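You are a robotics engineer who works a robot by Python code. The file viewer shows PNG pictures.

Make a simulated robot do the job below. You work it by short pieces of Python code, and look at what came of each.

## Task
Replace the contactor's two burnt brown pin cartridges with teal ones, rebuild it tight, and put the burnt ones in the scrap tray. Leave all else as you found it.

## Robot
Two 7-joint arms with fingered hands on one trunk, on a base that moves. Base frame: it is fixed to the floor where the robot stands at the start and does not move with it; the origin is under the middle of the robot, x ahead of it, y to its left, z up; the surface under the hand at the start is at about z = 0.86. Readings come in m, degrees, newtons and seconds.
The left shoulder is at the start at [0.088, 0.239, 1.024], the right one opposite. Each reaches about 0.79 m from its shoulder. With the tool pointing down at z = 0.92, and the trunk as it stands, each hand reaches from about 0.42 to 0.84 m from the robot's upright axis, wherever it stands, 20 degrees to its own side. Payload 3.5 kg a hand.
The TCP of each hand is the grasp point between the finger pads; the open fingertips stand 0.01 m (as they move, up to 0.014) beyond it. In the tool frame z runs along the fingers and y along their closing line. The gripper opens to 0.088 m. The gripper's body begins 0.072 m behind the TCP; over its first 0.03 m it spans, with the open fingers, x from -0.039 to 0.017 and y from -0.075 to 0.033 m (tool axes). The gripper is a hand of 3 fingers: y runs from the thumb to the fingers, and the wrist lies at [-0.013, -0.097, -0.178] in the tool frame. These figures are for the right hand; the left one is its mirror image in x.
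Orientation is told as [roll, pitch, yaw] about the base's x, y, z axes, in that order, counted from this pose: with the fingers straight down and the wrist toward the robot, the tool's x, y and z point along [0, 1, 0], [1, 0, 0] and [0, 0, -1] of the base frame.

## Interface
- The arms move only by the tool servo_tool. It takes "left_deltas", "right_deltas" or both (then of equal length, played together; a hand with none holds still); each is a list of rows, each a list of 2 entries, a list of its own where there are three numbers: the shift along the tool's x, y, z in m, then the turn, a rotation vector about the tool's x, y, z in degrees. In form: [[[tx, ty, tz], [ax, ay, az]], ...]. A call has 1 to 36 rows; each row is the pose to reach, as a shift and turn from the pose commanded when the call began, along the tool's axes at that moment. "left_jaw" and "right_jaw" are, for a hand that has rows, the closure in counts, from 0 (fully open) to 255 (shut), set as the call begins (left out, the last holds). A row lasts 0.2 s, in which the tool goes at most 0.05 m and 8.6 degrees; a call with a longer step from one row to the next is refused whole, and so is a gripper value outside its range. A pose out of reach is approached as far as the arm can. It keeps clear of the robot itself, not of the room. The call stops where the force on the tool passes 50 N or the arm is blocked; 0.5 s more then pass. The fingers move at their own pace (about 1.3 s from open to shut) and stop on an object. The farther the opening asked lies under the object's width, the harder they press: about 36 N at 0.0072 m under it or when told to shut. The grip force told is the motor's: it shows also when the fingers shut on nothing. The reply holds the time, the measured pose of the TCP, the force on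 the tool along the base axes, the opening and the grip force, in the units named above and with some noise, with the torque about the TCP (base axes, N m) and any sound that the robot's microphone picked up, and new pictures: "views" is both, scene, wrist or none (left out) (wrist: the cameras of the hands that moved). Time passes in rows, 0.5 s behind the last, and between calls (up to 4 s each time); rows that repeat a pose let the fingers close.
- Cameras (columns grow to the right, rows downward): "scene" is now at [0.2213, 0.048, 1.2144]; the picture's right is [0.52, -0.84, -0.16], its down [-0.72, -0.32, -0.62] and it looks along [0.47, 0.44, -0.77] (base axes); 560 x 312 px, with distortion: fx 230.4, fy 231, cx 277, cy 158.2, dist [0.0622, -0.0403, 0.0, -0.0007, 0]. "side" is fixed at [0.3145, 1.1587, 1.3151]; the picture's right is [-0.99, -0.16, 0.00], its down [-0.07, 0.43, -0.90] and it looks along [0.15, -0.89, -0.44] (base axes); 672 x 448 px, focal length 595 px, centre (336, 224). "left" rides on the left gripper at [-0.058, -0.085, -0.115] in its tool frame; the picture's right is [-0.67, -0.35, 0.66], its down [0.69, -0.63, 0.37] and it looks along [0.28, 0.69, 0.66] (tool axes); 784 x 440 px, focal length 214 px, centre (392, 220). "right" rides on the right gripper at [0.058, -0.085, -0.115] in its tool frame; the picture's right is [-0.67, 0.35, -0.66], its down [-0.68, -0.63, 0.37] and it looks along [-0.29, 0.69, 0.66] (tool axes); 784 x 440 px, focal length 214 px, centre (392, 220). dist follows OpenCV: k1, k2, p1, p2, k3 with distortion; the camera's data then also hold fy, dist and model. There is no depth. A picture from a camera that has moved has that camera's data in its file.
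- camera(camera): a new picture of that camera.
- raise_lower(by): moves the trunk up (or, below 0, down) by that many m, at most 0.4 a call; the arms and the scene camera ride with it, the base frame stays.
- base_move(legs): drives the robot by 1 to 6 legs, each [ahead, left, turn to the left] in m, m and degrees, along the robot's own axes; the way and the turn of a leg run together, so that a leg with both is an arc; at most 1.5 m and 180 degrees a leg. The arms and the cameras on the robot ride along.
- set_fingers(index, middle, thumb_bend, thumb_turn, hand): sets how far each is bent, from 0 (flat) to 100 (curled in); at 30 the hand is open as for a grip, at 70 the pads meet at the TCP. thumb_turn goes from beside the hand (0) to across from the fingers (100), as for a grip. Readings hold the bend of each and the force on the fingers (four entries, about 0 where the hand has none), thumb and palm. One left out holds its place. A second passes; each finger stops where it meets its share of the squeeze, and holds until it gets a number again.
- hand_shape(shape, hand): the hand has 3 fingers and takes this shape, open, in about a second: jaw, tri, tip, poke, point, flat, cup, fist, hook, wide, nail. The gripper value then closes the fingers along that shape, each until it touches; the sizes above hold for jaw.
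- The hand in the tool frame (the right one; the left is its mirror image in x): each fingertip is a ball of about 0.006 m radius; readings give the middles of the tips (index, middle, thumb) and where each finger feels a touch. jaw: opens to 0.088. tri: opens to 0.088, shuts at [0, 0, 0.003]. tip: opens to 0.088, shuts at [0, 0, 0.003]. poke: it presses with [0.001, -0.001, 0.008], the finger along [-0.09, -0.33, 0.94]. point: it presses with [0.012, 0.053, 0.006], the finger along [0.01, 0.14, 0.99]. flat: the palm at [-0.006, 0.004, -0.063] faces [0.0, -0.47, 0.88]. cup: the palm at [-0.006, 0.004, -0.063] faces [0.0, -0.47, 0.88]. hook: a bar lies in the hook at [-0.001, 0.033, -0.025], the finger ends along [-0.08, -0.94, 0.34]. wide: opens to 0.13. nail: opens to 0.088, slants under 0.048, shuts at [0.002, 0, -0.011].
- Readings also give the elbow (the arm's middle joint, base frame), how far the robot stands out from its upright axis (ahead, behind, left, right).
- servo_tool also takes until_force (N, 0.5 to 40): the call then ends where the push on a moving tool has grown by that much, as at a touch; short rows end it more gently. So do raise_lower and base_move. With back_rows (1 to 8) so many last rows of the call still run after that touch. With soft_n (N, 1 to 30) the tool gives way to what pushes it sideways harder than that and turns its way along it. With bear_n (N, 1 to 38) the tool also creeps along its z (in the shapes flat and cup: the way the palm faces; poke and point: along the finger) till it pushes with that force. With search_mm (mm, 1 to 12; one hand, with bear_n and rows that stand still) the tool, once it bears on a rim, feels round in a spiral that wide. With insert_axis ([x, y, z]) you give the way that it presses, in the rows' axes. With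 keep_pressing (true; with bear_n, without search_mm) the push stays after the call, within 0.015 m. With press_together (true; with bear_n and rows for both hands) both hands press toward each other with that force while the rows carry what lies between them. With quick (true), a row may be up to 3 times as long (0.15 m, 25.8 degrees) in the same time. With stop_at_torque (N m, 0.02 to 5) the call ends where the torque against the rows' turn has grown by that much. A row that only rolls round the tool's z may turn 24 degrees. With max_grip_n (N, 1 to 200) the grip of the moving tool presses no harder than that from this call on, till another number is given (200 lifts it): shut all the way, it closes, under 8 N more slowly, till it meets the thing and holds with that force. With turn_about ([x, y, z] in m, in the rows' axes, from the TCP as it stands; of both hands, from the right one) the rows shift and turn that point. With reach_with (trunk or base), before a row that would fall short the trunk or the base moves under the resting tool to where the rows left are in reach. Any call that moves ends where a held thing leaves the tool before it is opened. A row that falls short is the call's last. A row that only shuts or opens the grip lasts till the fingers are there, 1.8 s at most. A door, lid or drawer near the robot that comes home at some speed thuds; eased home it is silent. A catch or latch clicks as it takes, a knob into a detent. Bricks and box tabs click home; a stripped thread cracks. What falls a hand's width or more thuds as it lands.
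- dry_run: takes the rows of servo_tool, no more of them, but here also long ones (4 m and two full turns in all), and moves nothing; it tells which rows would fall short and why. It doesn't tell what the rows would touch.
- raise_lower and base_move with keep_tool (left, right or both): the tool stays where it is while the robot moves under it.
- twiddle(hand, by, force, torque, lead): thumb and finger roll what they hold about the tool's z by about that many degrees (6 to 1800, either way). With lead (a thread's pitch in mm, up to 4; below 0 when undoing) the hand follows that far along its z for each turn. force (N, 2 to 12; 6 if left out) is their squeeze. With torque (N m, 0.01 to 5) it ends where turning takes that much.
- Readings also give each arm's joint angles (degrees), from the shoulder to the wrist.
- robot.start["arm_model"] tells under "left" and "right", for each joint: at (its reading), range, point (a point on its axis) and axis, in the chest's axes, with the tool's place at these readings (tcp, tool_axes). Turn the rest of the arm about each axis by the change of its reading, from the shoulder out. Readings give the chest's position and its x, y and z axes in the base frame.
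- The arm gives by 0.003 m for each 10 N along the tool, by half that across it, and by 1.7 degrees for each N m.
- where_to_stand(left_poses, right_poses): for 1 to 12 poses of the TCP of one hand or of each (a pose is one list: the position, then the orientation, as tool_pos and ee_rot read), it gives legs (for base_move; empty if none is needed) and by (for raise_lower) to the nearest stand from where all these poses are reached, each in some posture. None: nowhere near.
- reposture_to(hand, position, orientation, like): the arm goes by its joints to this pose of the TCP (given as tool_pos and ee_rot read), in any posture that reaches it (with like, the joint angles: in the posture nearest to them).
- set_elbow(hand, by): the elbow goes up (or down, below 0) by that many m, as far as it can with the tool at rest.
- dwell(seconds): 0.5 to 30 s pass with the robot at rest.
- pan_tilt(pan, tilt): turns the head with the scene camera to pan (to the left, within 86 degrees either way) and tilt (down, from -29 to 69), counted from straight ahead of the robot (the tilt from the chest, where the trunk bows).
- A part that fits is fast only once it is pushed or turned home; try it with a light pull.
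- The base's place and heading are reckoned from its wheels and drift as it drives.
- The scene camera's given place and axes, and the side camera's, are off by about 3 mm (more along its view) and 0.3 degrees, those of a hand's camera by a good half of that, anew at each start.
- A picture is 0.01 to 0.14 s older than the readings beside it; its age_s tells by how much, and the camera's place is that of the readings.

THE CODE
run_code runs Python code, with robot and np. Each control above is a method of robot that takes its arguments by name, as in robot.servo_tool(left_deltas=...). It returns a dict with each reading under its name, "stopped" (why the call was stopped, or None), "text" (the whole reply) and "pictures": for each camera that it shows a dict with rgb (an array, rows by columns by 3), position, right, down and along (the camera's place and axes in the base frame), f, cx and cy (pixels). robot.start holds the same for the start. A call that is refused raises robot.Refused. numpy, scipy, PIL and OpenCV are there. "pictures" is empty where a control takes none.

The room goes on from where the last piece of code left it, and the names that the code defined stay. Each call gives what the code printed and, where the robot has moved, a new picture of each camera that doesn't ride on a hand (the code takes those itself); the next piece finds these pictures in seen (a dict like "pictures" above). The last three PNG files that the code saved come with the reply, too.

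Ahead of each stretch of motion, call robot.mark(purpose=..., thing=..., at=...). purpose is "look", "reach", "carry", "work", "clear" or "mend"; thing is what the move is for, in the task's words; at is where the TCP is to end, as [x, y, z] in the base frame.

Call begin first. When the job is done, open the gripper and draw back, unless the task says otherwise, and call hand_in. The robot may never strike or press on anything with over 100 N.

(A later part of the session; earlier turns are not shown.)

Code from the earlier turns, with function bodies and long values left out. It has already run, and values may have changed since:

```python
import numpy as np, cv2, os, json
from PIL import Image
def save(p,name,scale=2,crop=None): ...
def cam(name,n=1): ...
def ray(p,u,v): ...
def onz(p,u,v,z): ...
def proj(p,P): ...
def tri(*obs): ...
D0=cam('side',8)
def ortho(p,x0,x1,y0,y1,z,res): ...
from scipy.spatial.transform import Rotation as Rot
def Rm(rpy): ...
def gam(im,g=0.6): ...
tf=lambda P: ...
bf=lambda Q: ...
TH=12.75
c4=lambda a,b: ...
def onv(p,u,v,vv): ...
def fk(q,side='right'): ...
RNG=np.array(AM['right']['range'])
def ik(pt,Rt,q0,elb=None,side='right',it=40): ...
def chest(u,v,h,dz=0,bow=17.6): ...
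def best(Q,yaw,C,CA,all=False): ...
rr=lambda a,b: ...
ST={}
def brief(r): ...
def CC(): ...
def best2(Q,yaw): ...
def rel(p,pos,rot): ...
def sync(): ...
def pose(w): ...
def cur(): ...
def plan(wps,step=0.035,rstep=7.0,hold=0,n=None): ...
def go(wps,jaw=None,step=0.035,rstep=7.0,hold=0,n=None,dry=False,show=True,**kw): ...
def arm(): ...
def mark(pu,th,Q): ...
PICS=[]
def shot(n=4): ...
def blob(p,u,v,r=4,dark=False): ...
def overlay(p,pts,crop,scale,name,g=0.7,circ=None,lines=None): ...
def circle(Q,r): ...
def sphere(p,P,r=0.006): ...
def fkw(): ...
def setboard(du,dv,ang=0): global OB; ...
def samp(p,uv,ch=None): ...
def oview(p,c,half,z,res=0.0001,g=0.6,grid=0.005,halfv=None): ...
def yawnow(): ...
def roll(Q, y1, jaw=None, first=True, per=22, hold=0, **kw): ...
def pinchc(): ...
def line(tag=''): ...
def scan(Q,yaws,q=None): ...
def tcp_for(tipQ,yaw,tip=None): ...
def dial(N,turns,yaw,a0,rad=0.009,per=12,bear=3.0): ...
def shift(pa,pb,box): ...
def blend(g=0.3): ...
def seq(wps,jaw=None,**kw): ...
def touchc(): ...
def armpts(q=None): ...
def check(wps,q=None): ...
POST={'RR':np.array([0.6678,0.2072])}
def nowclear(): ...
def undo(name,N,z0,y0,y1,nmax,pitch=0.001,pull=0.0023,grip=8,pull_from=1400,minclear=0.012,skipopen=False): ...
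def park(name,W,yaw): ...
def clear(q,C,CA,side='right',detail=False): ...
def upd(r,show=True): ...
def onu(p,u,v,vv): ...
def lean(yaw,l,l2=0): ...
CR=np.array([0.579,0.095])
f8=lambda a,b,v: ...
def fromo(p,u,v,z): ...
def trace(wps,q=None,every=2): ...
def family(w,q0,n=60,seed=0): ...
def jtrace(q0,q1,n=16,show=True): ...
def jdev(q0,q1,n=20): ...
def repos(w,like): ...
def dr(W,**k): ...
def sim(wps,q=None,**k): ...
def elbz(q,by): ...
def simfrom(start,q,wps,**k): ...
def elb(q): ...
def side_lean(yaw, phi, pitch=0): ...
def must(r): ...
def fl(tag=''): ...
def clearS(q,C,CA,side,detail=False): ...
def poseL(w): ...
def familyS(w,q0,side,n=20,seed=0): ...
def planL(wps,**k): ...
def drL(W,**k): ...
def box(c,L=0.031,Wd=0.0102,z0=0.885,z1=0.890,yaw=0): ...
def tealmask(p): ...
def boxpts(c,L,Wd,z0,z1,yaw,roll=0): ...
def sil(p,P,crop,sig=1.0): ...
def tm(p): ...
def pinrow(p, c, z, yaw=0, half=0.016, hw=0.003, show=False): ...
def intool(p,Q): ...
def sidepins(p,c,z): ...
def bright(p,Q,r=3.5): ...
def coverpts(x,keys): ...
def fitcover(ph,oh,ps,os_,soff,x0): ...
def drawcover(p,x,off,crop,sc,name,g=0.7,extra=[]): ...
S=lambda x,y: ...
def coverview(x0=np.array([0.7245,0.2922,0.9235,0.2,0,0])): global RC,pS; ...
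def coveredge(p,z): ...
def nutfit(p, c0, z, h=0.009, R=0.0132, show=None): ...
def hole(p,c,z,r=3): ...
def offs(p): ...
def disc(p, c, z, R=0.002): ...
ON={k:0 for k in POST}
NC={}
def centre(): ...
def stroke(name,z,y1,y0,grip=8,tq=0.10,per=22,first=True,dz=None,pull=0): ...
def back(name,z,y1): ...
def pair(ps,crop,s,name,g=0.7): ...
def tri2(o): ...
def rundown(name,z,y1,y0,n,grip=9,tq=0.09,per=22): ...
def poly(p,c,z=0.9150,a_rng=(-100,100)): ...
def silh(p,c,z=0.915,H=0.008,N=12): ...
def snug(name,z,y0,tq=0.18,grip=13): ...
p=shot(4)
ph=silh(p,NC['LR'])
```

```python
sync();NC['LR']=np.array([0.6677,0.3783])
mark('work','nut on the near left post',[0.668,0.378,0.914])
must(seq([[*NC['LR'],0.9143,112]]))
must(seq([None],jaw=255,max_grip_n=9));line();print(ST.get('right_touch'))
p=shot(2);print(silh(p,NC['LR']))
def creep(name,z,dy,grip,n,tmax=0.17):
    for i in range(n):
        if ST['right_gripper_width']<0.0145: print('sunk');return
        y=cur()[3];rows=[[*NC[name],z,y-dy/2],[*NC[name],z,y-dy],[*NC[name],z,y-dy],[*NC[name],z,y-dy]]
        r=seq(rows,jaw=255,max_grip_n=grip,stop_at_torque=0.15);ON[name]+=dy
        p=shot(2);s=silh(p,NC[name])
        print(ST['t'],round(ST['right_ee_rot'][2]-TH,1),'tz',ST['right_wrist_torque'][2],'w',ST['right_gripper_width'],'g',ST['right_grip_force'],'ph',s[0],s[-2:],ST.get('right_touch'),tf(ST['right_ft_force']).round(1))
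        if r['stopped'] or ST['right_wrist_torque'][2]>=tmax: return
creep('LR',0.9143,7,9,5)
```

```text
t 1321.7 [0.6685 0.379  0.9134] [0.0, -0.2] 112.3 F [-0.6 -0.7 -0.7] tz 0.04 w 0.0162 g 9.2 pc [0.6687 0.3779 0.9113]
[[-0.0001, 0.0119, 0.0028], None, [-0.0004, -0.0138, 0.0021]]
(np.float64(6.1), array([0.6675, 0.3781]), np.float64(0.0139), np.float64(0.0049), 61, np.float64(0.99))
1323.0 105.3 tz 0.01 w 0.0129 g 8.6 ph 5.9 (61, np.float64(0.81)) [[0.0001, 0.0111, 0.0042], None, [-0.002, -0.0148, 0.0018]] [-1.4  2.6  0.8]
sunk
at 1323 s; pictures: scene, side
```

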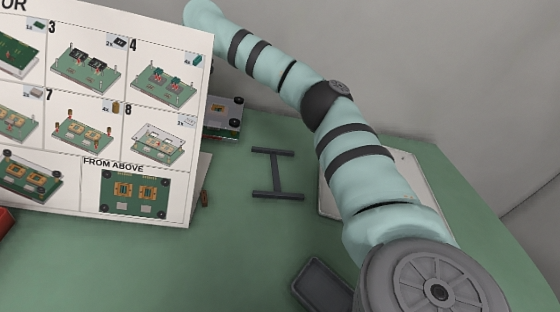

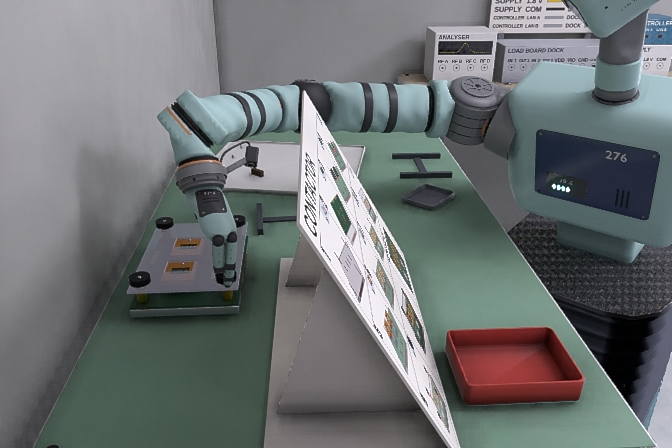

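```python
print({k:v for k,v in ST.items() if k.startswith('right_') or k.startswith('trunk') or k.startswith('chest')})
ps=[cam('right',1) for i in range(4)]
ims=[cv2.resize(gam(q_['rgb'][215:315,345:435],0.55),None,fx=4,fy=4,interpolation=cv2.INTER_CUBIC) for q_ in ps]
Image.fromarray(np.hstack(ims)).save('a.png')
pS=cam('side',3);pair([D0,pS],[200,245,260,315],8,'b.png')
```

```text
{'right_tool_pos': [0.5679, 0.5168, 0.9134], 'right_ee_rot': [0.2, 0.1, 118.1], 'right_ft_force': [-1.9, 2.2, 0.8], 'right_wrist_torque': [0.0, 0.0, 0.01], 'right_gripper_width': 0.0129, 'right_grip_force': 8.6, 'right_shape': 'tip', 'right_bend': [64.0, 100.0, 62.0, 100.0], 'right_finger forces': [10.5, 0.0, 0.1, 0.0, 7.2, 0.0], 'right_fingertips': [[0.0001, 0.0116, 0.0043], [-0.0069, -0.0028, -0.0487], [-0.0021, -0.0149, 0.002]], 'right_joint angles': [93.1, 67.1, -60.6, 62.5, 138.9, -83.9, -20.1], 'right_elbow': [0.5286, 0.1678, 1.0525], 'trunk travel left (down, up)': [-0.116, 0.338], 'chest position': [0.0111, 0.1326, 1.029], 'chest axes': [[0.4786, 0.8259, -0.2982], [-0.8654, 0.5011, -0.001], [0.1486, 0.2585, 0.9545]], 'right_mean force': [-1.98, 1.84, 1.25], 'right_touch': [[0.0001, 0.0111, 0.0042], None, [-0.002, -0.0148, 0.0018]]}
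at 1323 s; pictures: a.png, b.png
```

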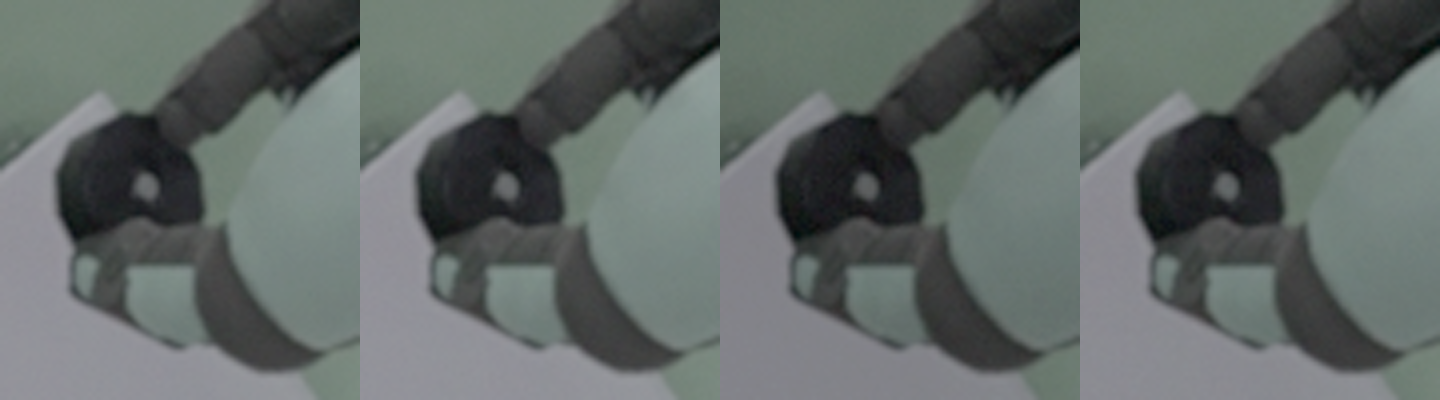

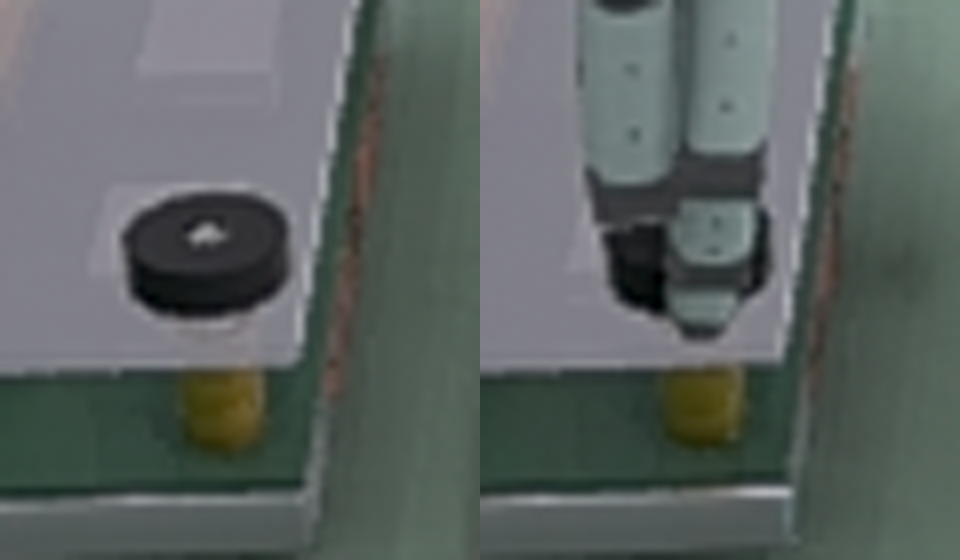

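```python
def creep(name,z,dy,grip,n,tmax=0.16):
    for i in range(n):
        y=cur()[3];rows=[[*NC[name],z,y-dy/2],[*NC[name],z,y-dy]]
        r=seq(rows,jaw=255,max_grip_n=grip,stop_at_torque=0.15);ON[name]+=dy
        p=shot(2);s=silh(p,NC[name]);CR.append(p)
        print(ST['t'],round(ST['right_ee_rot'][2]-TH,1),'tz',ST['right_wrist_torque'][2],'w',ST['right_gripper_width'],'g',ST['right_grip_force'],'ph',s[0],s[-2:],ST.get('right_touch'),tf(ST['right_ft_force']).round(1))
        if r['stopped'] or ST['right_wrist_torque'][2]>=tmax: return
CR=[PICS[-1]]
creep('LR',0.9143,8,9,4)
Image.fromarray(np.hstack([oview(q_,NC['LR'],0.019,0.915,res=0.00012,g=0.45,grid=0) for q_ in CR])).save('a.png')
```

```text
1323.8 97.5 tz 0.04 w 0.0128 g 8.7 ph 29.9 (59, np.float64(0.8)) [[0.0006, 0.0112, 0.0046], None, [-0.0026, -0.0144, 0.0016]] [-2.1  4.4 -0.7]
1324.6 89.3 tz 0.22 w 0.0127 g 9.3 ph 22.3 (60, np.float64(0.91)) None [-2.9  3.2  3.1]
at 1325 s; pictures: scene, side, a.png
```

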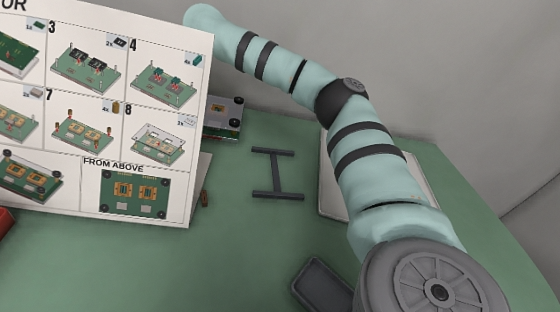

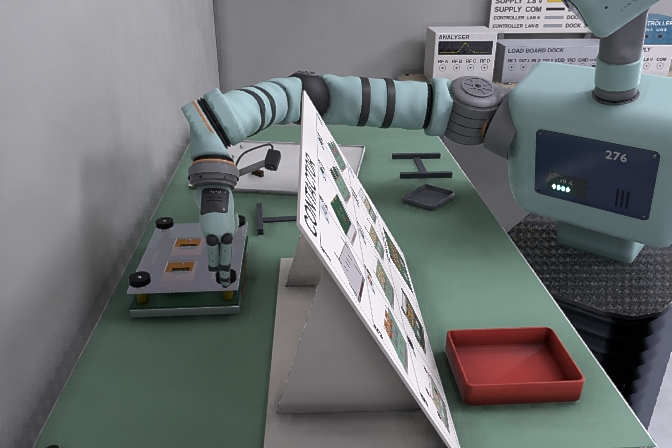

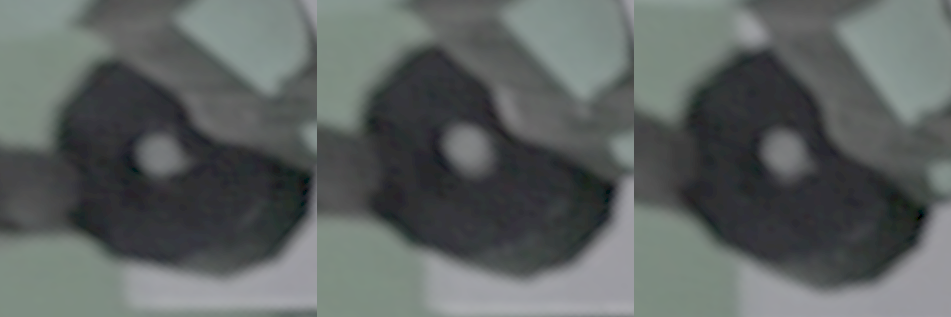

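```python
mark('clear','nut on the near left post',[0.668,0.378,0.914])
must(seq([None],jaw=142));line()
p=shot(4);print(silh(p,NC['LR']))
save(gam(p['rgb'],0.6),'a.png',6,[330,200,460,320])
```

```text
t 1325.8 [0.6685 0.3779 0.9119] [0.0, -0.2] 89.2 F [-0.7 -0.6  0.6] tz 0.03 w 0.0391 g 0.1 pc [0.6686 0.3777 0.9095]
(np.float64(22.7), array([0.6696, 0.3765]), np.float64(0.0136), np.float64(0.0084), 70, np.float64(0.5))
at 1326 s; pictures: scene, side, a.png
```

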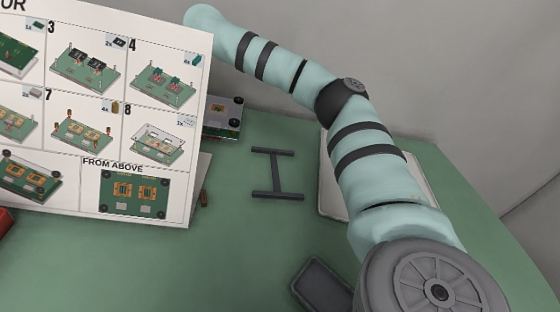

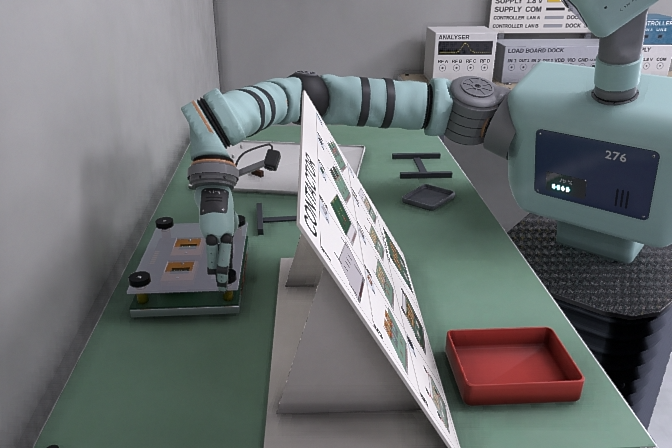

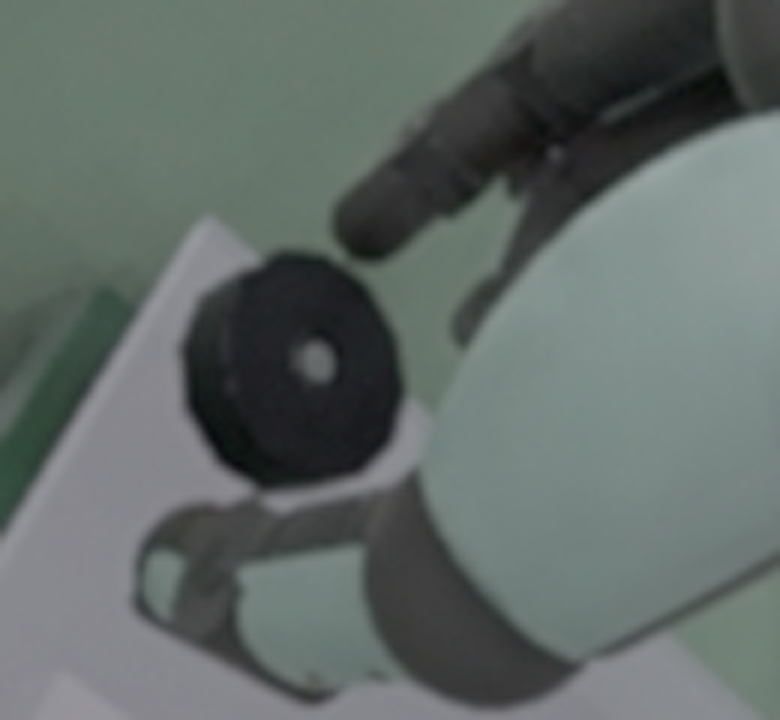

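```python
sync();NC['LR']=np.array([0.6688,0.3770])
mark('work','nut on the near left post',[0.668,0.377,0.915])
r=roll([*NC['LR'],0.9152],127,jaw=150,first=False,per=20);blend();line()
r=stroke('LR',0.9152,127,82,grip=9,tq=0.125,per=7.5,dz=0)
p=shot(4);print(silh(p,NC['LR']),ST.get('right_touch'))
save(gam(p['rgb'],0.6),'a.png',6,[330,200,460,320])
```

```text
t 1326.7 [0.6668 0.3784 0.9163] [0.1, -0.2] 127.3 F [ 0.   0.1 -0.2] tz 0.02 w 0.0364 g 0.0 pc [0.6666 0.3785 0.9138]
STOPPED stopped in row 7 (right hand): the torque grew by the amount asked; the commanded pose is now the measured one
LR 1942 t 1329.1 [0.6682 0.3764 0.9165] 89 F [-1.   1.9 -0.3] w 0.0219 g 8.8 tz 0.2 c [0.6685 0.3764] tz_ 0.0026 0.057
(np.float64(20.1), array([0.6687, 0.3775]), np.float64(0.0137), np.float64(0.008), 48, np.float64(0.87)) [[-0.0003, 0.0132, 0.0025], None, [-0.0005, -0.0133, 0.0027]]
at 1329 s; pictures: scene, side, a.png
```

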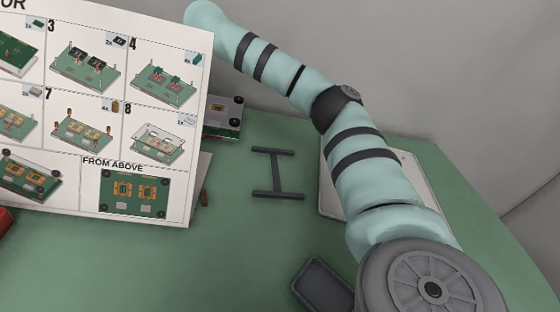

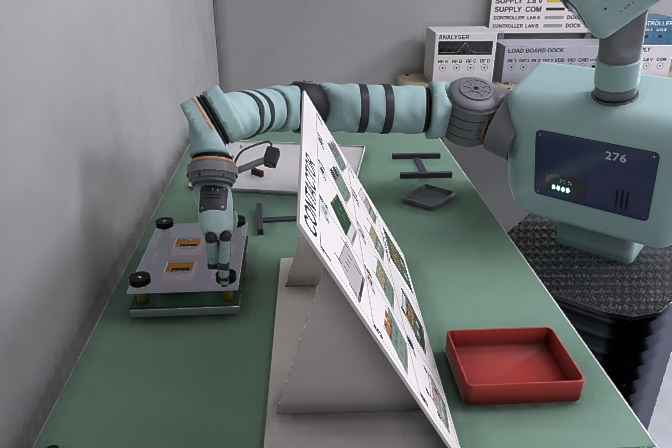

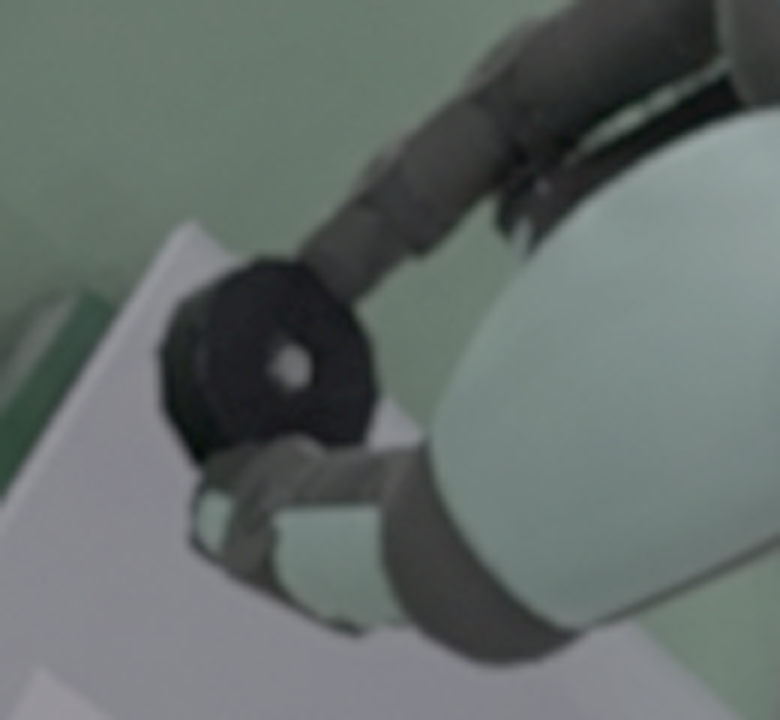

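```python
mark('clear','nut on the near left post',[0.669,0.376,0.935])
c=cur()
must(seq([None,[c[0],c[1],0.921,c[3]]],jaw=142))
p=shot(3);print('LR after release',silh(p,NC['LR']))
W=[[0.671,0.374,0.938,87],[0.725,0.29,0.947,76],[0.775,0.215,0.942,67],[0.7800,0.2072,0.931,66]]
Q,wc,we,n=sim(W);print(Q[-1].round(),wc,we,n);t=dr(W);print(t);assert 'every row' in t[1] and wc>0.02
mark('reach','nut on the far right post',[0.780,0.2072,0.9152])
must(go(W))
p=shot(3);tc=tf(ST['right_tool_pos']);d=disc(p,NC['RW'],0.9152);print(d,tc,intool(p,[*d,0.9152]),silh(p,d))
save(gam(p['rgb'],0.6),'a.png',3,[200,150,500,440])
```

```text
LR after release (np.float64(22.8), array([0.6687, 0.3784]), np.float64(0.0138), np.float64(0.0086), 65, np.float64(0.35))
[ 80.  90. -54.  70. 128. -73.  -0.] 0.02745499987220348 1.8428089010090678e-07 8
(8, 'every row is in reach')
t 1333.1 uvz [0.7783 0.2067 0.9305] rot 0.0 -0.3 65.5 F [ 0.2  0.9 -0.1] tq [0.0, 0.0, 0.04] w 0.038 g 0.1 ff [0.1, 0.0, 0.0, 0.1, 0.0, 0.1]
    {"right joints allow a turn about the tool's z of": [150.0, -40.0]}
    q [77.5, 90.7, -50.8, 70.9, 127.4, -73.2, 1.2] elbow [ 0.538 -0.082  1.069] clear palm 0.031 trunk -0.116
[0.7814 0.2079] [0.7783 0.2067 0.9305] [-0.0023  0.0023  0.0153] (np.float64(29.8), array([0.7816, 0.2077]), np.float64(0.0139), np.float64(0.0085), 62, np.float64(0.43))
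at 1333 s; pictures: scene, side, a.png
```

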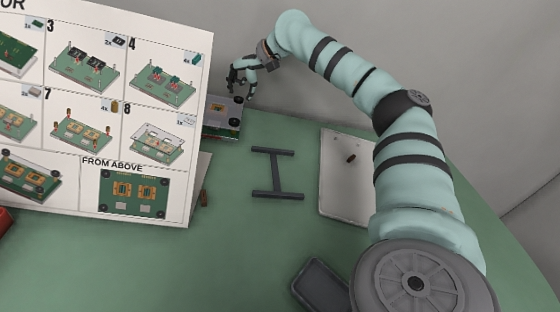

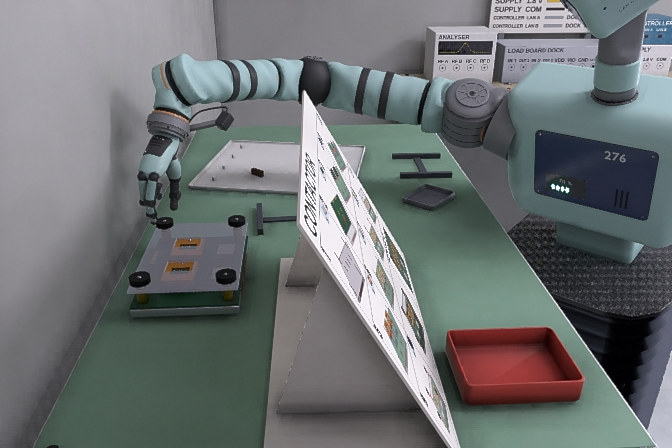

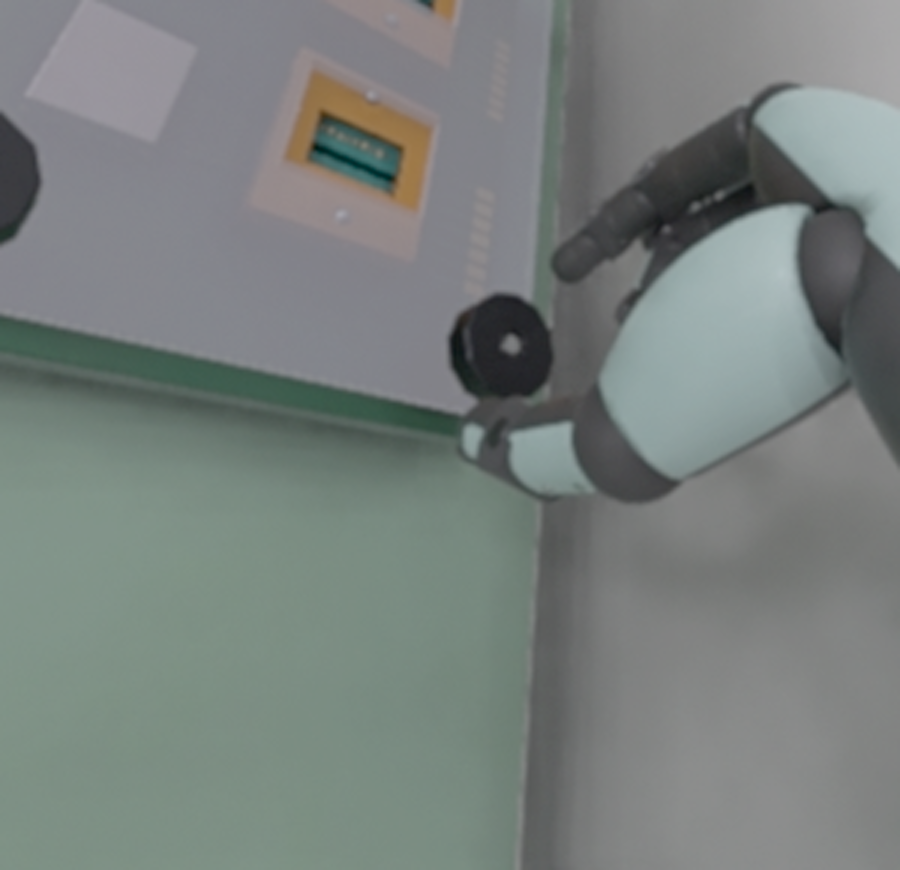

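```python
sync();NC['RW']=np.array([0.7808,0.2072])
must(go([[0.7806,0.2071,0.925,70],[0.7808,0.2072,0.9157,73]],step=0.008,show=False,jaw=150));blend();line()
mark('work','nut on the far right post',[0.7808,0.2072,0.9155])
r=stroke('RW',0.9157,73,28,grip=9,tq=0.125,per=7.5,dz=0)
p=shot(4);print(silh(p,NC['RW']),ST.get('right_touch'))
save(gam(p['rgb'],0.6),'a.png',6,[330,200,460,320])
```

```text
t 1334.1 [0.7815 0.2077 0.9175] [0.3, 0.0] 73.2 F [ 0.5 -0.5 -0.1] tz -0.02 w 0.037 g 0.0 pc [0.7817 0.2076 0.9142]
STOPPED stopped in row 6 (right hand): the torque grew by the amount asked; the commanded pose is now the measured one
RW 1681 t 1336.6 [0.7815 0.2072 0.9155] 48 F [2.1 1.7 0.8] w 0.0215 g 8.5 tz 0.2 c [0.7815 0.2057] tz_ 0.0025 0.03
(np.float64(28.6), array([0.7817, 0.2082]), np.float64(0.0139), np.float64(0.0084), 45, np.float64(0.2)) [[0.0011, 0.0115, 0.0032], None, [-0.0031, -0.0138, 0.0018]]
at 1337 s; pictures: scene, side, a.png
```

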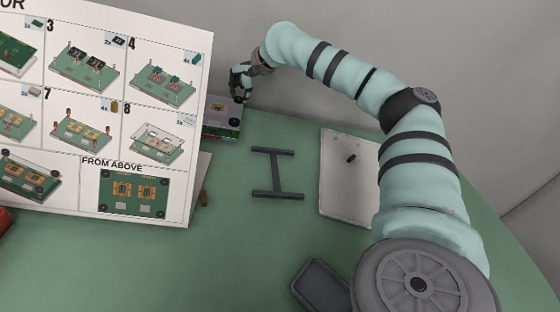

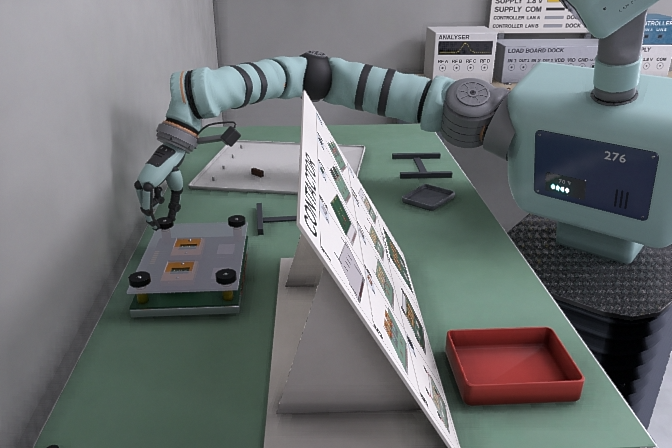

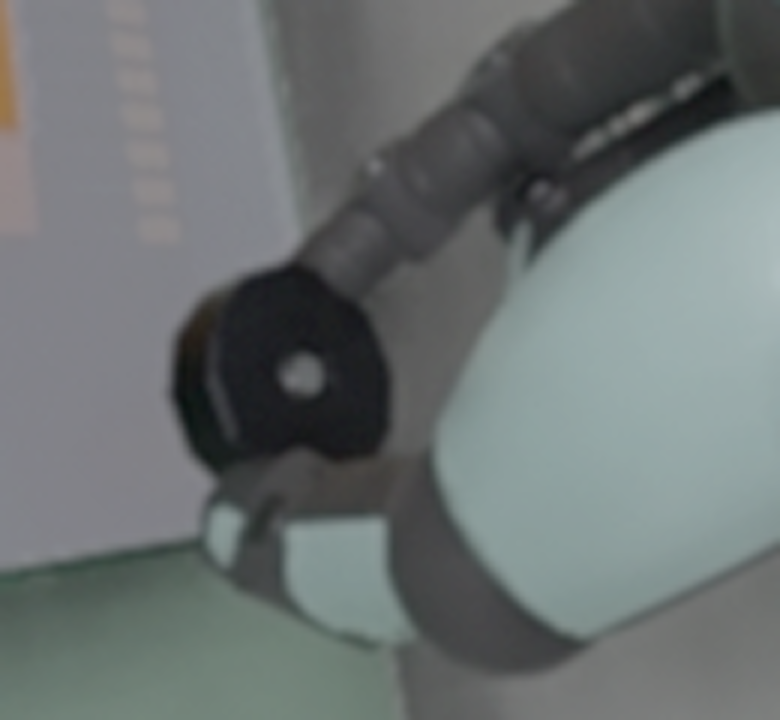

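```python
def standCC(u0,v0,h):
    C,CA=CC();x,y,hd=ST['robot x, y, heading']
    Rz=Rot.from_euler('z',h+TH-hd,degrees=True).as_matrix();b=bf([u0,v0,0])
    return b+Rz@(C-[x,y,0]),Rz@CA
def allsol(w,C,CA,side='right',n=14,seed=0,q0=(90,95,-60,100,120,-80,40)):
    p1,R1=pose(w);pt=CA.T@(p1-C);Rt=CA.T@R1;rng=np.random.default_rng(seed);out=[]
    for i in range(n):
        qi=np.clip(np.array(q0)+rng.normal(0,1,7)*[45,35,45,15,35,35,40],RNG[:,0]+4,RNG[:,1]-4)
        q,e=ik(pt,Rt,qi,side=side,it=30)
        if e<1e-3:
            m=np.minimum(q-RNG[:,0],RNG[:,1]-q).min();d=clearS(q,C,CA,side,True);k=min(d,key=d.get)
            out.append((round(m),q.round(),k,round(d[k],3),tf(C+CA@fk(q,side)[2][3]).round(2)))
    return sorted(out,key=lambda a:-a[0])
B1=[0.4683,0.2347,0.874]
import time;t0=time.time()
for st in [(0,0.078,47),(-0.06,0.078,47),(-0.10,0.10,47),(-0.03,0.15,20),(-0.08,0.15,25),(-0.05,0.25,10),(-0.05,0.35,0),(-0.10,0.2,30),(-0.1,0.3,15)]:
    C,CA=standCC(*st);print(st,'shoulder',tf(C+CA@fk([90,95,-60,100,120,-80,40])[2][1]).round(3))
    for nm,w in (('B1',[*B1,*side_lean(17,28)]),('tray',[0.325,0.53,0.89,40])):
        o=allsol(w,C,CA);print('   ',nm,len(o),o[:2])
print(time.time()-t0)
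```

```text
(0, 0.078, 47) shoulder [0.253 0.01  1.029]
    B1 0 []
    tray 13 [(42, array([127.,  28., -94.,  93., 101., -93., 130.]), 'knuck', np.float64(0.068), array([0.43, 0.24, 1.14])), (40, array([ 119.,   28.,  -84.,   93.,   99., -104.,  132.]), 'upper', np.float64(0.046), array([0.44, 0.24, 1.1 ]))]
(-0.06, 0.078, 47) shoulder [0.193 0.01  1.029]
    B1 0 []
    tray 13 [(50, array([117.,  35., -85.,  91.,  96., -97., 122.]), 'knuck', np.float64(0.068), array([0.41, 0.21, 1.1 ])), (49, array([ 107.,   33.,  -72.,   91.,   92., -111.,  123.]), 'upper', np.float64(0.049), array([0.41, 0.22, 1.05]))]
(-0.1, 0.1, 47) shoulder [0.153 0.032 1.029]
    B1 13 [(7, array([ 143.,  116., -137.,  137.,   63.,  -56.,  121.]), 'thumb', np.float64(0.022), array([ 0.38, -0.16,  1.1 ])), (7, array([ 42., 117., -37., 137.,  63., -46., 129.]), 'thumb', np.float64(0.022), array([ 0.37, -0.14,  1.14]))]
    tray 13 [(49, array([ 104.,   40.,  -70.,   95.,   91., -109.,  119.]), 'upper', np.float64(0.062), array([0.4 , 0.21, 1.05])), (49, array([115.,  42., -85.,  95.,  94., -95., 118.]), 'knuck', np.float64(0.068), array([0.39, 0.21, 1.1 ]))]
(-0.03, 0.15, 20) shoulder [ 0.164 -0.025  1.029]
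    B1 14 [(10, array([  52.,   40.,  -19.,  134.,   81., -120.,  116.]), 'upper', np.float64(-0.073), array([ 0.39, -0.1 ,  0.84])), (9, array([ 78.,  70., -55., 135.,  73., -82., 126.]), 'thumb', np.float64(0.022), array([ 0.43, -0.17,  1.01]))]
    tray 13 [(30, array([131.,   7., -89.,  79.,  98., -82., 111.]), 'knuck', np.float64(0.068), array([0.35, 0.19, 1.13])), (28, array([121.,   5., -77.,  79.,  92., -95., 112.]), 'knuck', np.float64(0.068), array([0.37, 0.19, 1.08]))]
(-0.08, 0.15, 25) shoulder [ 0.129 -0.008  1.029]
    B1 14 [(16, array([  47.,   12.,    8.,  128.,   81., -145.,   98.]), 'upper', np.float64(-0.14), array([0.29, 0.03, 0.77])), (15, array([ 59.,  70., -33., 129.,  77., -84., 113.]), 'thumb', np.float64(0.022), array([ 0.38, -0.16,  0.96]))]
    tray 13 [(39, array([118.,  16., -79.,  82.,  91., -93., 109.]), 'knuck', np.float64(0.068), array([0.36, 0.19, 1.09])), (39, array([125.,  16., -87.,  82.,  95., -84., 108.]), 'knuck', np.float64(0.068), array([0.35, 0.19, 1.12]))]
(-0.05, 0.25, 10) shoulder [0.111 0.044 1.029]
    B1 14 [(15, array([  47.,   16.,    1.,  129.,   89., -139.,   95.]), 'upper', np.float64(-0.133), array([0.29, 0.02, 0.78])), (15, array([ 62.,  65., -35., 129.,  81., -81., 100.]), 'thumb', np.float64(0.022), array([ 0.33, -0.15,  0.95]))]
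    tray 13 [(36, array([132.,  13., -88.,  95.,  94., -79., 112.]), 'knuck', np.float64(0.068), array([0.35, 0.2 , 1.15])), (35, array([120.,  12., -76.,  95.,  91., -95., 112.]), 'knuck', np.float64(0.068), array([0.37, 0.19, 1.09]))]
(-0.05, 0.35, 0) shoulder [0.072 0.119 1.029]
    B1 13 [(21, array([ 71.,  74., -47., 123.,  89., -61.,  80.]), 'thumb', np.float64(0.022), array([ 0.25, -0.13,  1.  ])), (21, array([ 63.,  68., -36., 123.,  90., -70.,  79.]), 'thumb', np.float64(0.022), array([ 0.25, -0.12,  0.96]))]
    tray 13 [(35, array([ 108.,   14.,  -67.,  109.,   89., -107.,  110.]), 'knuck', np.float64(0.068), array([0.37, 0.19, 1.03])), (34, array([ 113.,   16.,  -71.,  110.,   90., -100.,  111.]), 'knuck', np.float64(0.068), array([0.37, 0.19, 1.06]))]
(-0.1, 0.2, 30) shoulder [0.122 0.061 1.029]
    B1 14 [(12, array([ 41.,  95., -23., 132.,  78., -59., 104.]), 'thumb', np.float64(0.022), array([ 0.33, -0.16,  1.05])), (11, array([ 56., 101., -41., 133.,  75., -52., 107.]), 'thumb', np.float64(0.022), array([ 0.33, -0.16,  1.08]))]
    tray 13 [(44, array([ 100.,   27.,  -61.,  100.,   89., -117.,  116.]), 'upper', np.float64(0.054), array([0.39, 0.21, 1.01])), (44, array([ 102.,   28.,  -64.,  100.,   90., -114.,  116.]), 'fore', np.float64(0.059), array([0.39, 0.21, 1.02]))]
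(-0.1, 0.3, 15) shoulder [0.078 0.109 1.029]
    B1 14 [(20, array([ 62.,  89., -43., 124.,  86., -53.,  84.]), 'thumb', np.float64(0.022), array([ 0.26, -0.13,  1.04])), (20, array([ 55.,  86., -34., 124.,  87., -58.,  83.]), 'thumb', np.float64(0.022), array([ 0.26, -0.13,  1.02]))]
    tray 13 [(37, array([  96.,   21.,  -58.,  107.,   89., -119.,  111.]), 'fore', np.float64(0.063), array([0.36, 0.2 , 0.99])), (36, array([ 109.,   28.,  -71.,  108.,   90., -102.,  111.]), 'knuck', np.float64(0.068), array([0.37, 0.19, 1.06]))]
4.790934085845947
at 1337 s; pictures: none, as the robot has not moved
```

```python
import linecache
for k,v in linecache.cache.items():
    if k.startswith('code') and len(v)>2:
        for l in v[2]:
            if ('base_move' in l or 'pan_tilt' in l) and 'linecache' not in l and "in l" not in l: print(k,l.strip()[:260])
pl=cam('left',2);save(gam(pl['rgb'],0.8),'a.png',1.5)
print(tf(pl['position']),tf(pl['along']),tf(pl['right']),tf(pl['down']))
save(robot.start['pictures']['scene']['rgb'],'b.png',2)
save(D0['rgb'],'c.png',1.5)
```

```text
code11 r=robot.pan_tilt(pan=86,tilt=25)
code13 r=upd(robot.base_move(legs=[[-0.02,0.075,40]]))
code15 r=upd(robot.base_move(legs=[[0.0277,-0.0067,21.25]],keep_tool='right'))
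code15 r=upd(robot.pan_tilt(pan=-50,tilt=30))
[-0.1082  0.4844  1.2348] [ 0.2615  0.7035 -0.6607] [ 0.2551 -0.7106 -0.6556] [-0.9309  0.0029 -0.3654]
at 1337 s; pictures: a.png, b.png, c.png
```

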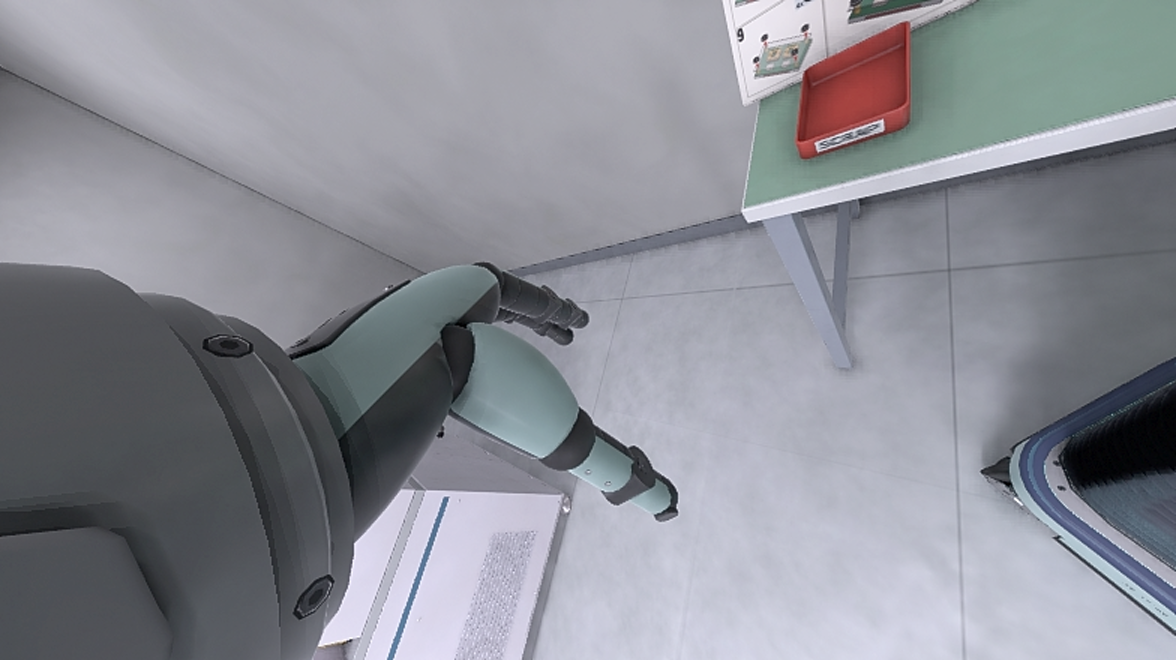

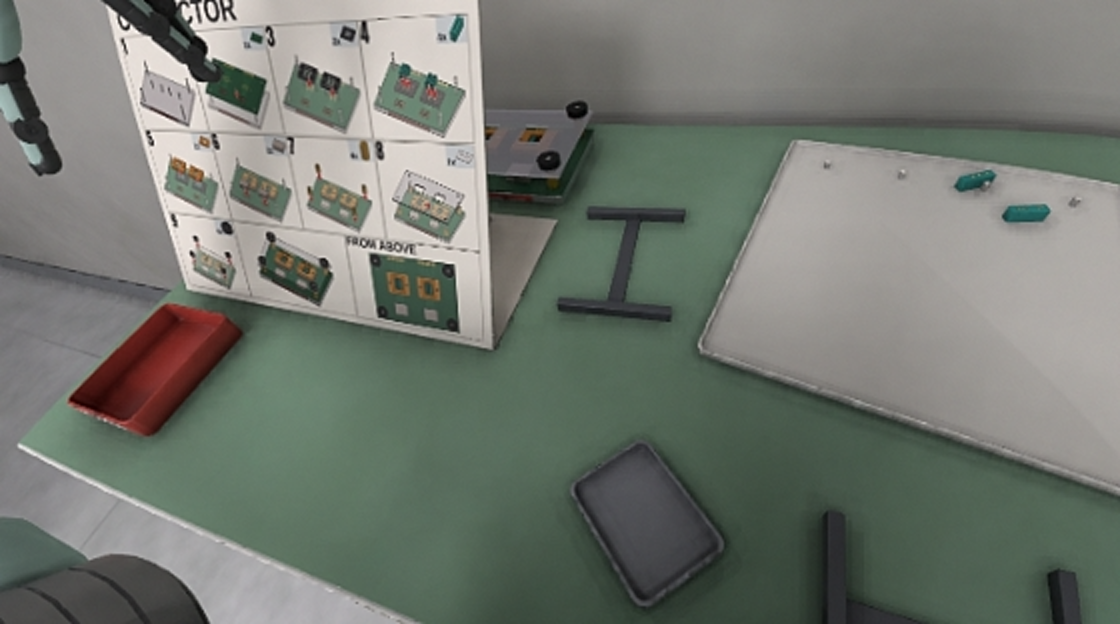

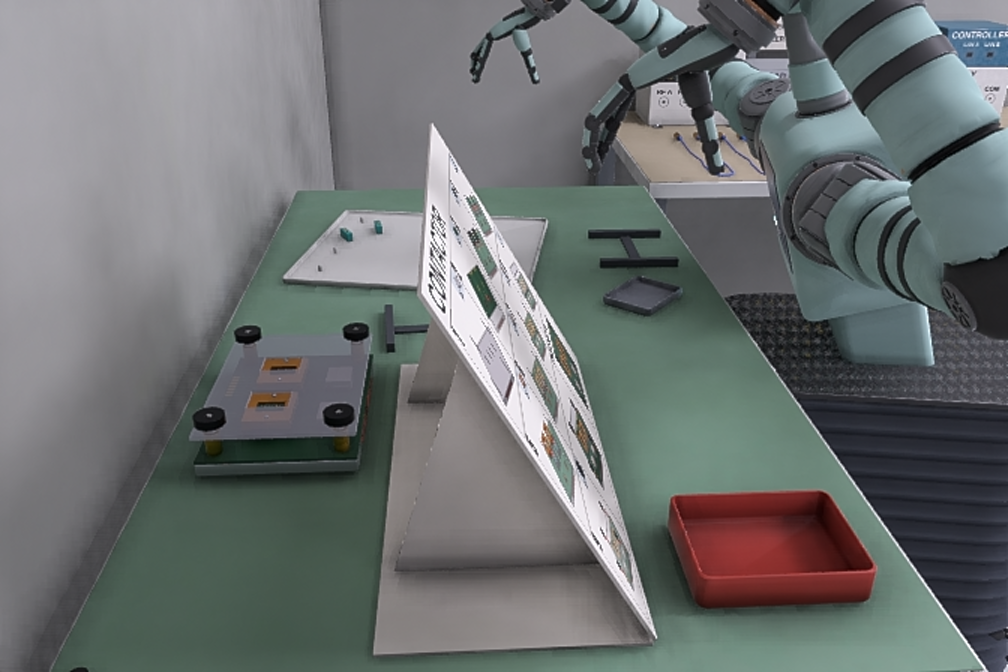

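```python
for nm,(x,y),z in (('leg foot',(845,367),0),('cabinet corner',(568,503),0),('cabinet edge',(528,655),0),('base corner',(983,472),0.05),('base corner',(983,472),0.15),('base side',(1170,625),0.15),('base front',(1170,360),0.2),('bench corner',(745,208),0.861),('tray NL',(800,155),0.888),('tray NR',(910,104),0.888),('tray FR',(909,23),0.888),('tray FL',(805,75),0.888)):
    P_=tf(onz(pl,x/1.5,y/1.5,z));rel=Rot.from_euler('z',-47.15,degrees=True).apply(P_-[0,0.078,0])
    print(nm,P_.round(3),'body',rel[:2].round(3))
print(ST['stands out'],tf([*ST['robot x, y, heading'][:2],0]))
B2=[0.659,-0.111,0.875]
for st in [(-0.08,0.40,0),(-0.10,0.32,5),(-0.08,0.30,10),(-0.06,0.30,0),(-0.10,0.26,12)]:
    C,CA=standCC(*st);print(st,'shoulder',tf(C+CA@fk([90,95,-60,100,120,-80,40])[2][1]).round(3))
    for nm,w in (('B2',[*B2,-45]),('B1',[*B1,*side_lean(17,28)]),('tray',[0.325,0.53,0.89,45]),('tray',[0.325,0.53,0.89,20])):
        o=allsol(w,C,CA);o=[a for a in o if a[3]>0.01];print('   ',nm,len(o),o[:1])
```

```text
leg foot [0.252 0.621 0.   ] body [0.57  0.184]
cabinet corner [-0.494  1.618  0.   ] body [0.793 1.409]
cabinet edge [-1.097  1.626  0.   ] body [0.389 1.857]
base corner [0.011 0.362 0.05 ] body [0.216 0.185]
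base corner [0.001 0.372 0.15 ] body [0.217 0.2  ]
base side [-0.173  0.196  0.15 ] body [-0.031  0.207]
base front [0.242 0.164 0.2  ] body [ 0.228 -0.119]
bench corner [0.22  0.642 0.861] body [0.563 0.222]
tray NL [0.255 0.575 0.888] body [0.538 0.151]
tray NR [0.275 0.481 0.888] body [0.482 0.073]
tray FR [0.396 0.481 0.888] body [ 0.565 -0.016]
tray FL [0.391 0.579 0.888] body [0.633 0.054]
[0.663, 0.258, 0.603, 0.576] [0.0001 0.078  0.    ]
(-0.08, 0.4, 0) shoulder [0.042 0.169 1.029]
    B2 13 [(27, array([ 92.,  56., -50.,  29.,  74., -79.,  63.]), 'cam', np.float64(0.115), array([0.3 , 0.02, 1.03]))]
    B1 12 [(29, array([ 67.,  78., -44., 115.,  99., -57.,  63.]), 'thumb', np.float64(0.022), array([ 0.2 , -0.09,  1.01]))]
    tray 12 [(28, array([108.,  27., -69., 116.,  88., -94.,  98.]), 'knuck', np.float64(0.069), array([0.35, 0.18, 1.05]))]
    tray 13 [(31, array([ 114.,   21.,  -73.,  113.,   97., -112.,  133.]), 'knuck', np.float64(0.064), array([0.34, 0.22, 1.08]))]
(-0.1, 0.32, 5) shoulder [0.042 0.101 1.029]
    B2 14 [(46, array([102.,  66., -90.,  48.,  96., -76.,  83.]), 'cam', np.float64(0.115), array([ 0.29, -0.06,  1.07]))]
    B1 12 [(29, array([ 62.,  65., -33., 115.,  90., -73.,  78.]), 'thumb', np.float64(0.022), array([ 0.24, -0.11,  0.95]))]
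    tray 12 [(42, array([110.,  20., -70., 102.,  87., -93.,  96.]), 'knuck', np.float64(0.069), array([0.34, 0.17, 1.05]))]
    tray 13 [(38, array([ 117.,   15.,  -75.,   98.,   95., -108.,  129.]), 'knuck', np.float64(0.064), array([0.32, 0.21, 1.08]))]
(-0.08, 0.3, 10) shoulder [0.081 0.094 1.029]
    B2 13 [(65, array([ 89.,  80., -71.,  67.,  88., -86.,  94.]), 'cam', np.float64(0.115), array([ 0.3 , -0.11,  1.06]))]
    B1 13 [(20, array([ 56.,  73., -30., 124.,  87., -71.,  86.]), 'thumb', np.float64(0.022), array([ 0.27, -0.13,  0.97]))]
    tray 12 [(39, array([110.,  22., -71., 105.,  88., -97., 104.]), 'knuck', np.float64(0.069), array([0.37, 0.19, 1.06]))]
    tray 13 [(36, array([ 120.,   16.,  -78.,  100.,   99., -110.,  136.]), 'knuck', np.float64(0.064), array([0.35, 0.22, 1.09]))]
(-0.06, 0.3, 0) shoulder [0.062 0.069 1.029]
    B2 13 [(60, array([ 88.,  62., -56.,  62.,  80., -96.,  94.]), 'upper', np.float64(0.11), array([ 0.3 , -0.11,  1.02]))]
    B1 12 [(24, array([ 77.,  65., -52., 120.,  84., -66.,  88.]), 'thumb', np.float64(0.022), array([ 0.28, -0.14,  0.99]))]
    tray 12 [(35, array([129.,  12., -84.,  97.,  91., -74.,  99.]), 'knuck', np.float64(0.069), array([0.33, 0.18, 1.13]))]
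    tray 13 [(29, array([141.,   6., -91.,  92., 102., -81., 126.]), 'knuck', np.float64(0.064), array([0.29, 0.22, 1.17]))]
(-0.1, 0.26, 12) shoulder [0.068 0.059 1.029]
    B2 13 [(63, array([ 79.,  73., -48.,  65.,  81., -98.,  96.]), 'upper', np.float64(0.107), array([ 0.31, -0.13,  1.02]))]
    B1 12 [(24, array([ 61.,  67., -32., 120.,  84., -75.,  90.]), 'thumb', np.float64(0.022), array([ 0.29, -0.14,  0.95]))]
    tray 12 [(44, array([123.,  21., -85.,  95.,  90., -78.,  99.]), 'knuck', np.float64(0.069), array([0.34, 0.18, 1.12]))]
    tray 13 [(36, array([ 119.,   13.,  -77.,   90.,   97., -108.,  130.]), 'knuck', np.float64(0.064), array([0.33, 0.21, 1.08]))]
at 1337 s; pictures: none, as the robot has not moved
```

```python
mark('clear','nut on the far right post',[0.765,0.195,0.965])
c=cur()
must(seq([None,[c[0],c[1],0.921,c[3]]],jaw=136))
p=shot(3);print('RW after release',silh(p,NC['RW']))
must(go([[0.780,0.207,0.94,47],[0.765,0.20,0.965,42]]))
p=shot(3);save(gam(p['rgb'],0.7),'a.png',1.6)
print('RR',silh(p,POST['RR']))
q=np.array(ST['right_joint angles']);qL=np.array(ST['left_joint angles'])
th=-42.15;a_,l_=0.017,0.2673
for f in np.linspace(0,1,8):
    t_=np.radians(th*f);s_=1 if f==0 else np.sin(t_/2)/(t_/2)
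    d=Rot.from_euler('z',47.15+th*f/2,degrees=True).apply([a_*f*s_,l_*f*s_,0])
    C,CA=standCC(d[0],0.078+d[1],47.15+th*f)
    print(round(f,2),(d[:2]+[0,0.078]).round(3),tf(C+CA@fk(q)[0]).round(3),round(clear(q,C,CA),3),tf(C+CA@fk(qL,'left')[0]).round(3),round(clearS(qL,C,CA,'left'),3))
```

```text
RW after release (np.float64(28.5), array([0.7816, 0.2081]), np.float64(0.0137), np.float64(0.0085), 53, np.float64(0.22))
t 1339.2 uvz [0.765  0.2022 0.9664] rot 0.2 0.0 41.5 F [0.3 0.6 0.3] tq [-0.01, 0.05, 0.01] w 0.0413 g 0.0 ff [0.0, 0.1, 0.0, 0.0, 0.0, 0.1]
    {"right joints allow a turn about the tool's z of": [120.0, -70.0]}
    q [85.0, 96.4, -56.3, 84.2, 111.1, -75.1, 39.8] elbow [ 0.526 -0.1    1.095] clear palm 0.048 trunk -0.116
RR (np.float64(13.0), array([0.6693, 0.2069]), np.float64(0.013), np.float64(0.008), 17, np.float64(0.03))
0.0 [0.    0.078] [0.761 0.199 0.968] 0.048 [-0.097  0.583  1.122] 0.113
0.14 [-0.025  0.107] [0.744 0.148 0.968] 0.065 [-0.069  0.62   1.122] 0.113
0.29 [-0.046  0.139] [0.723 0.098 0.968] 0.087 [-0.036  0.653  1.122] 0.113
0.43 [-0.065  0.172] [0.696 0.051 0.968] 0.1 [-0.001  0.683  1.122] 0.113
0.57 [-0.079  0.208] [0.665 0.008 0.968] 0.1 [0.038 0.708 1.122] 0.113
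0.71 [-0.09   0.244] [ 0.629 -0.033  0.968] 0.1 [0.079 0.73  1.122] 0.113
0.86 [-0.097  0.282] [ 0.589 -0.069  0.968] 0.1 [0.122 0.747 1.122] 0.113
1.0 [-0.1   0.32] [ 0.545 -0.101  0.968] 0.1 [0.167 0.76  1.122] 0.113
at 1339 s; pictures: scene, side, a.png
```

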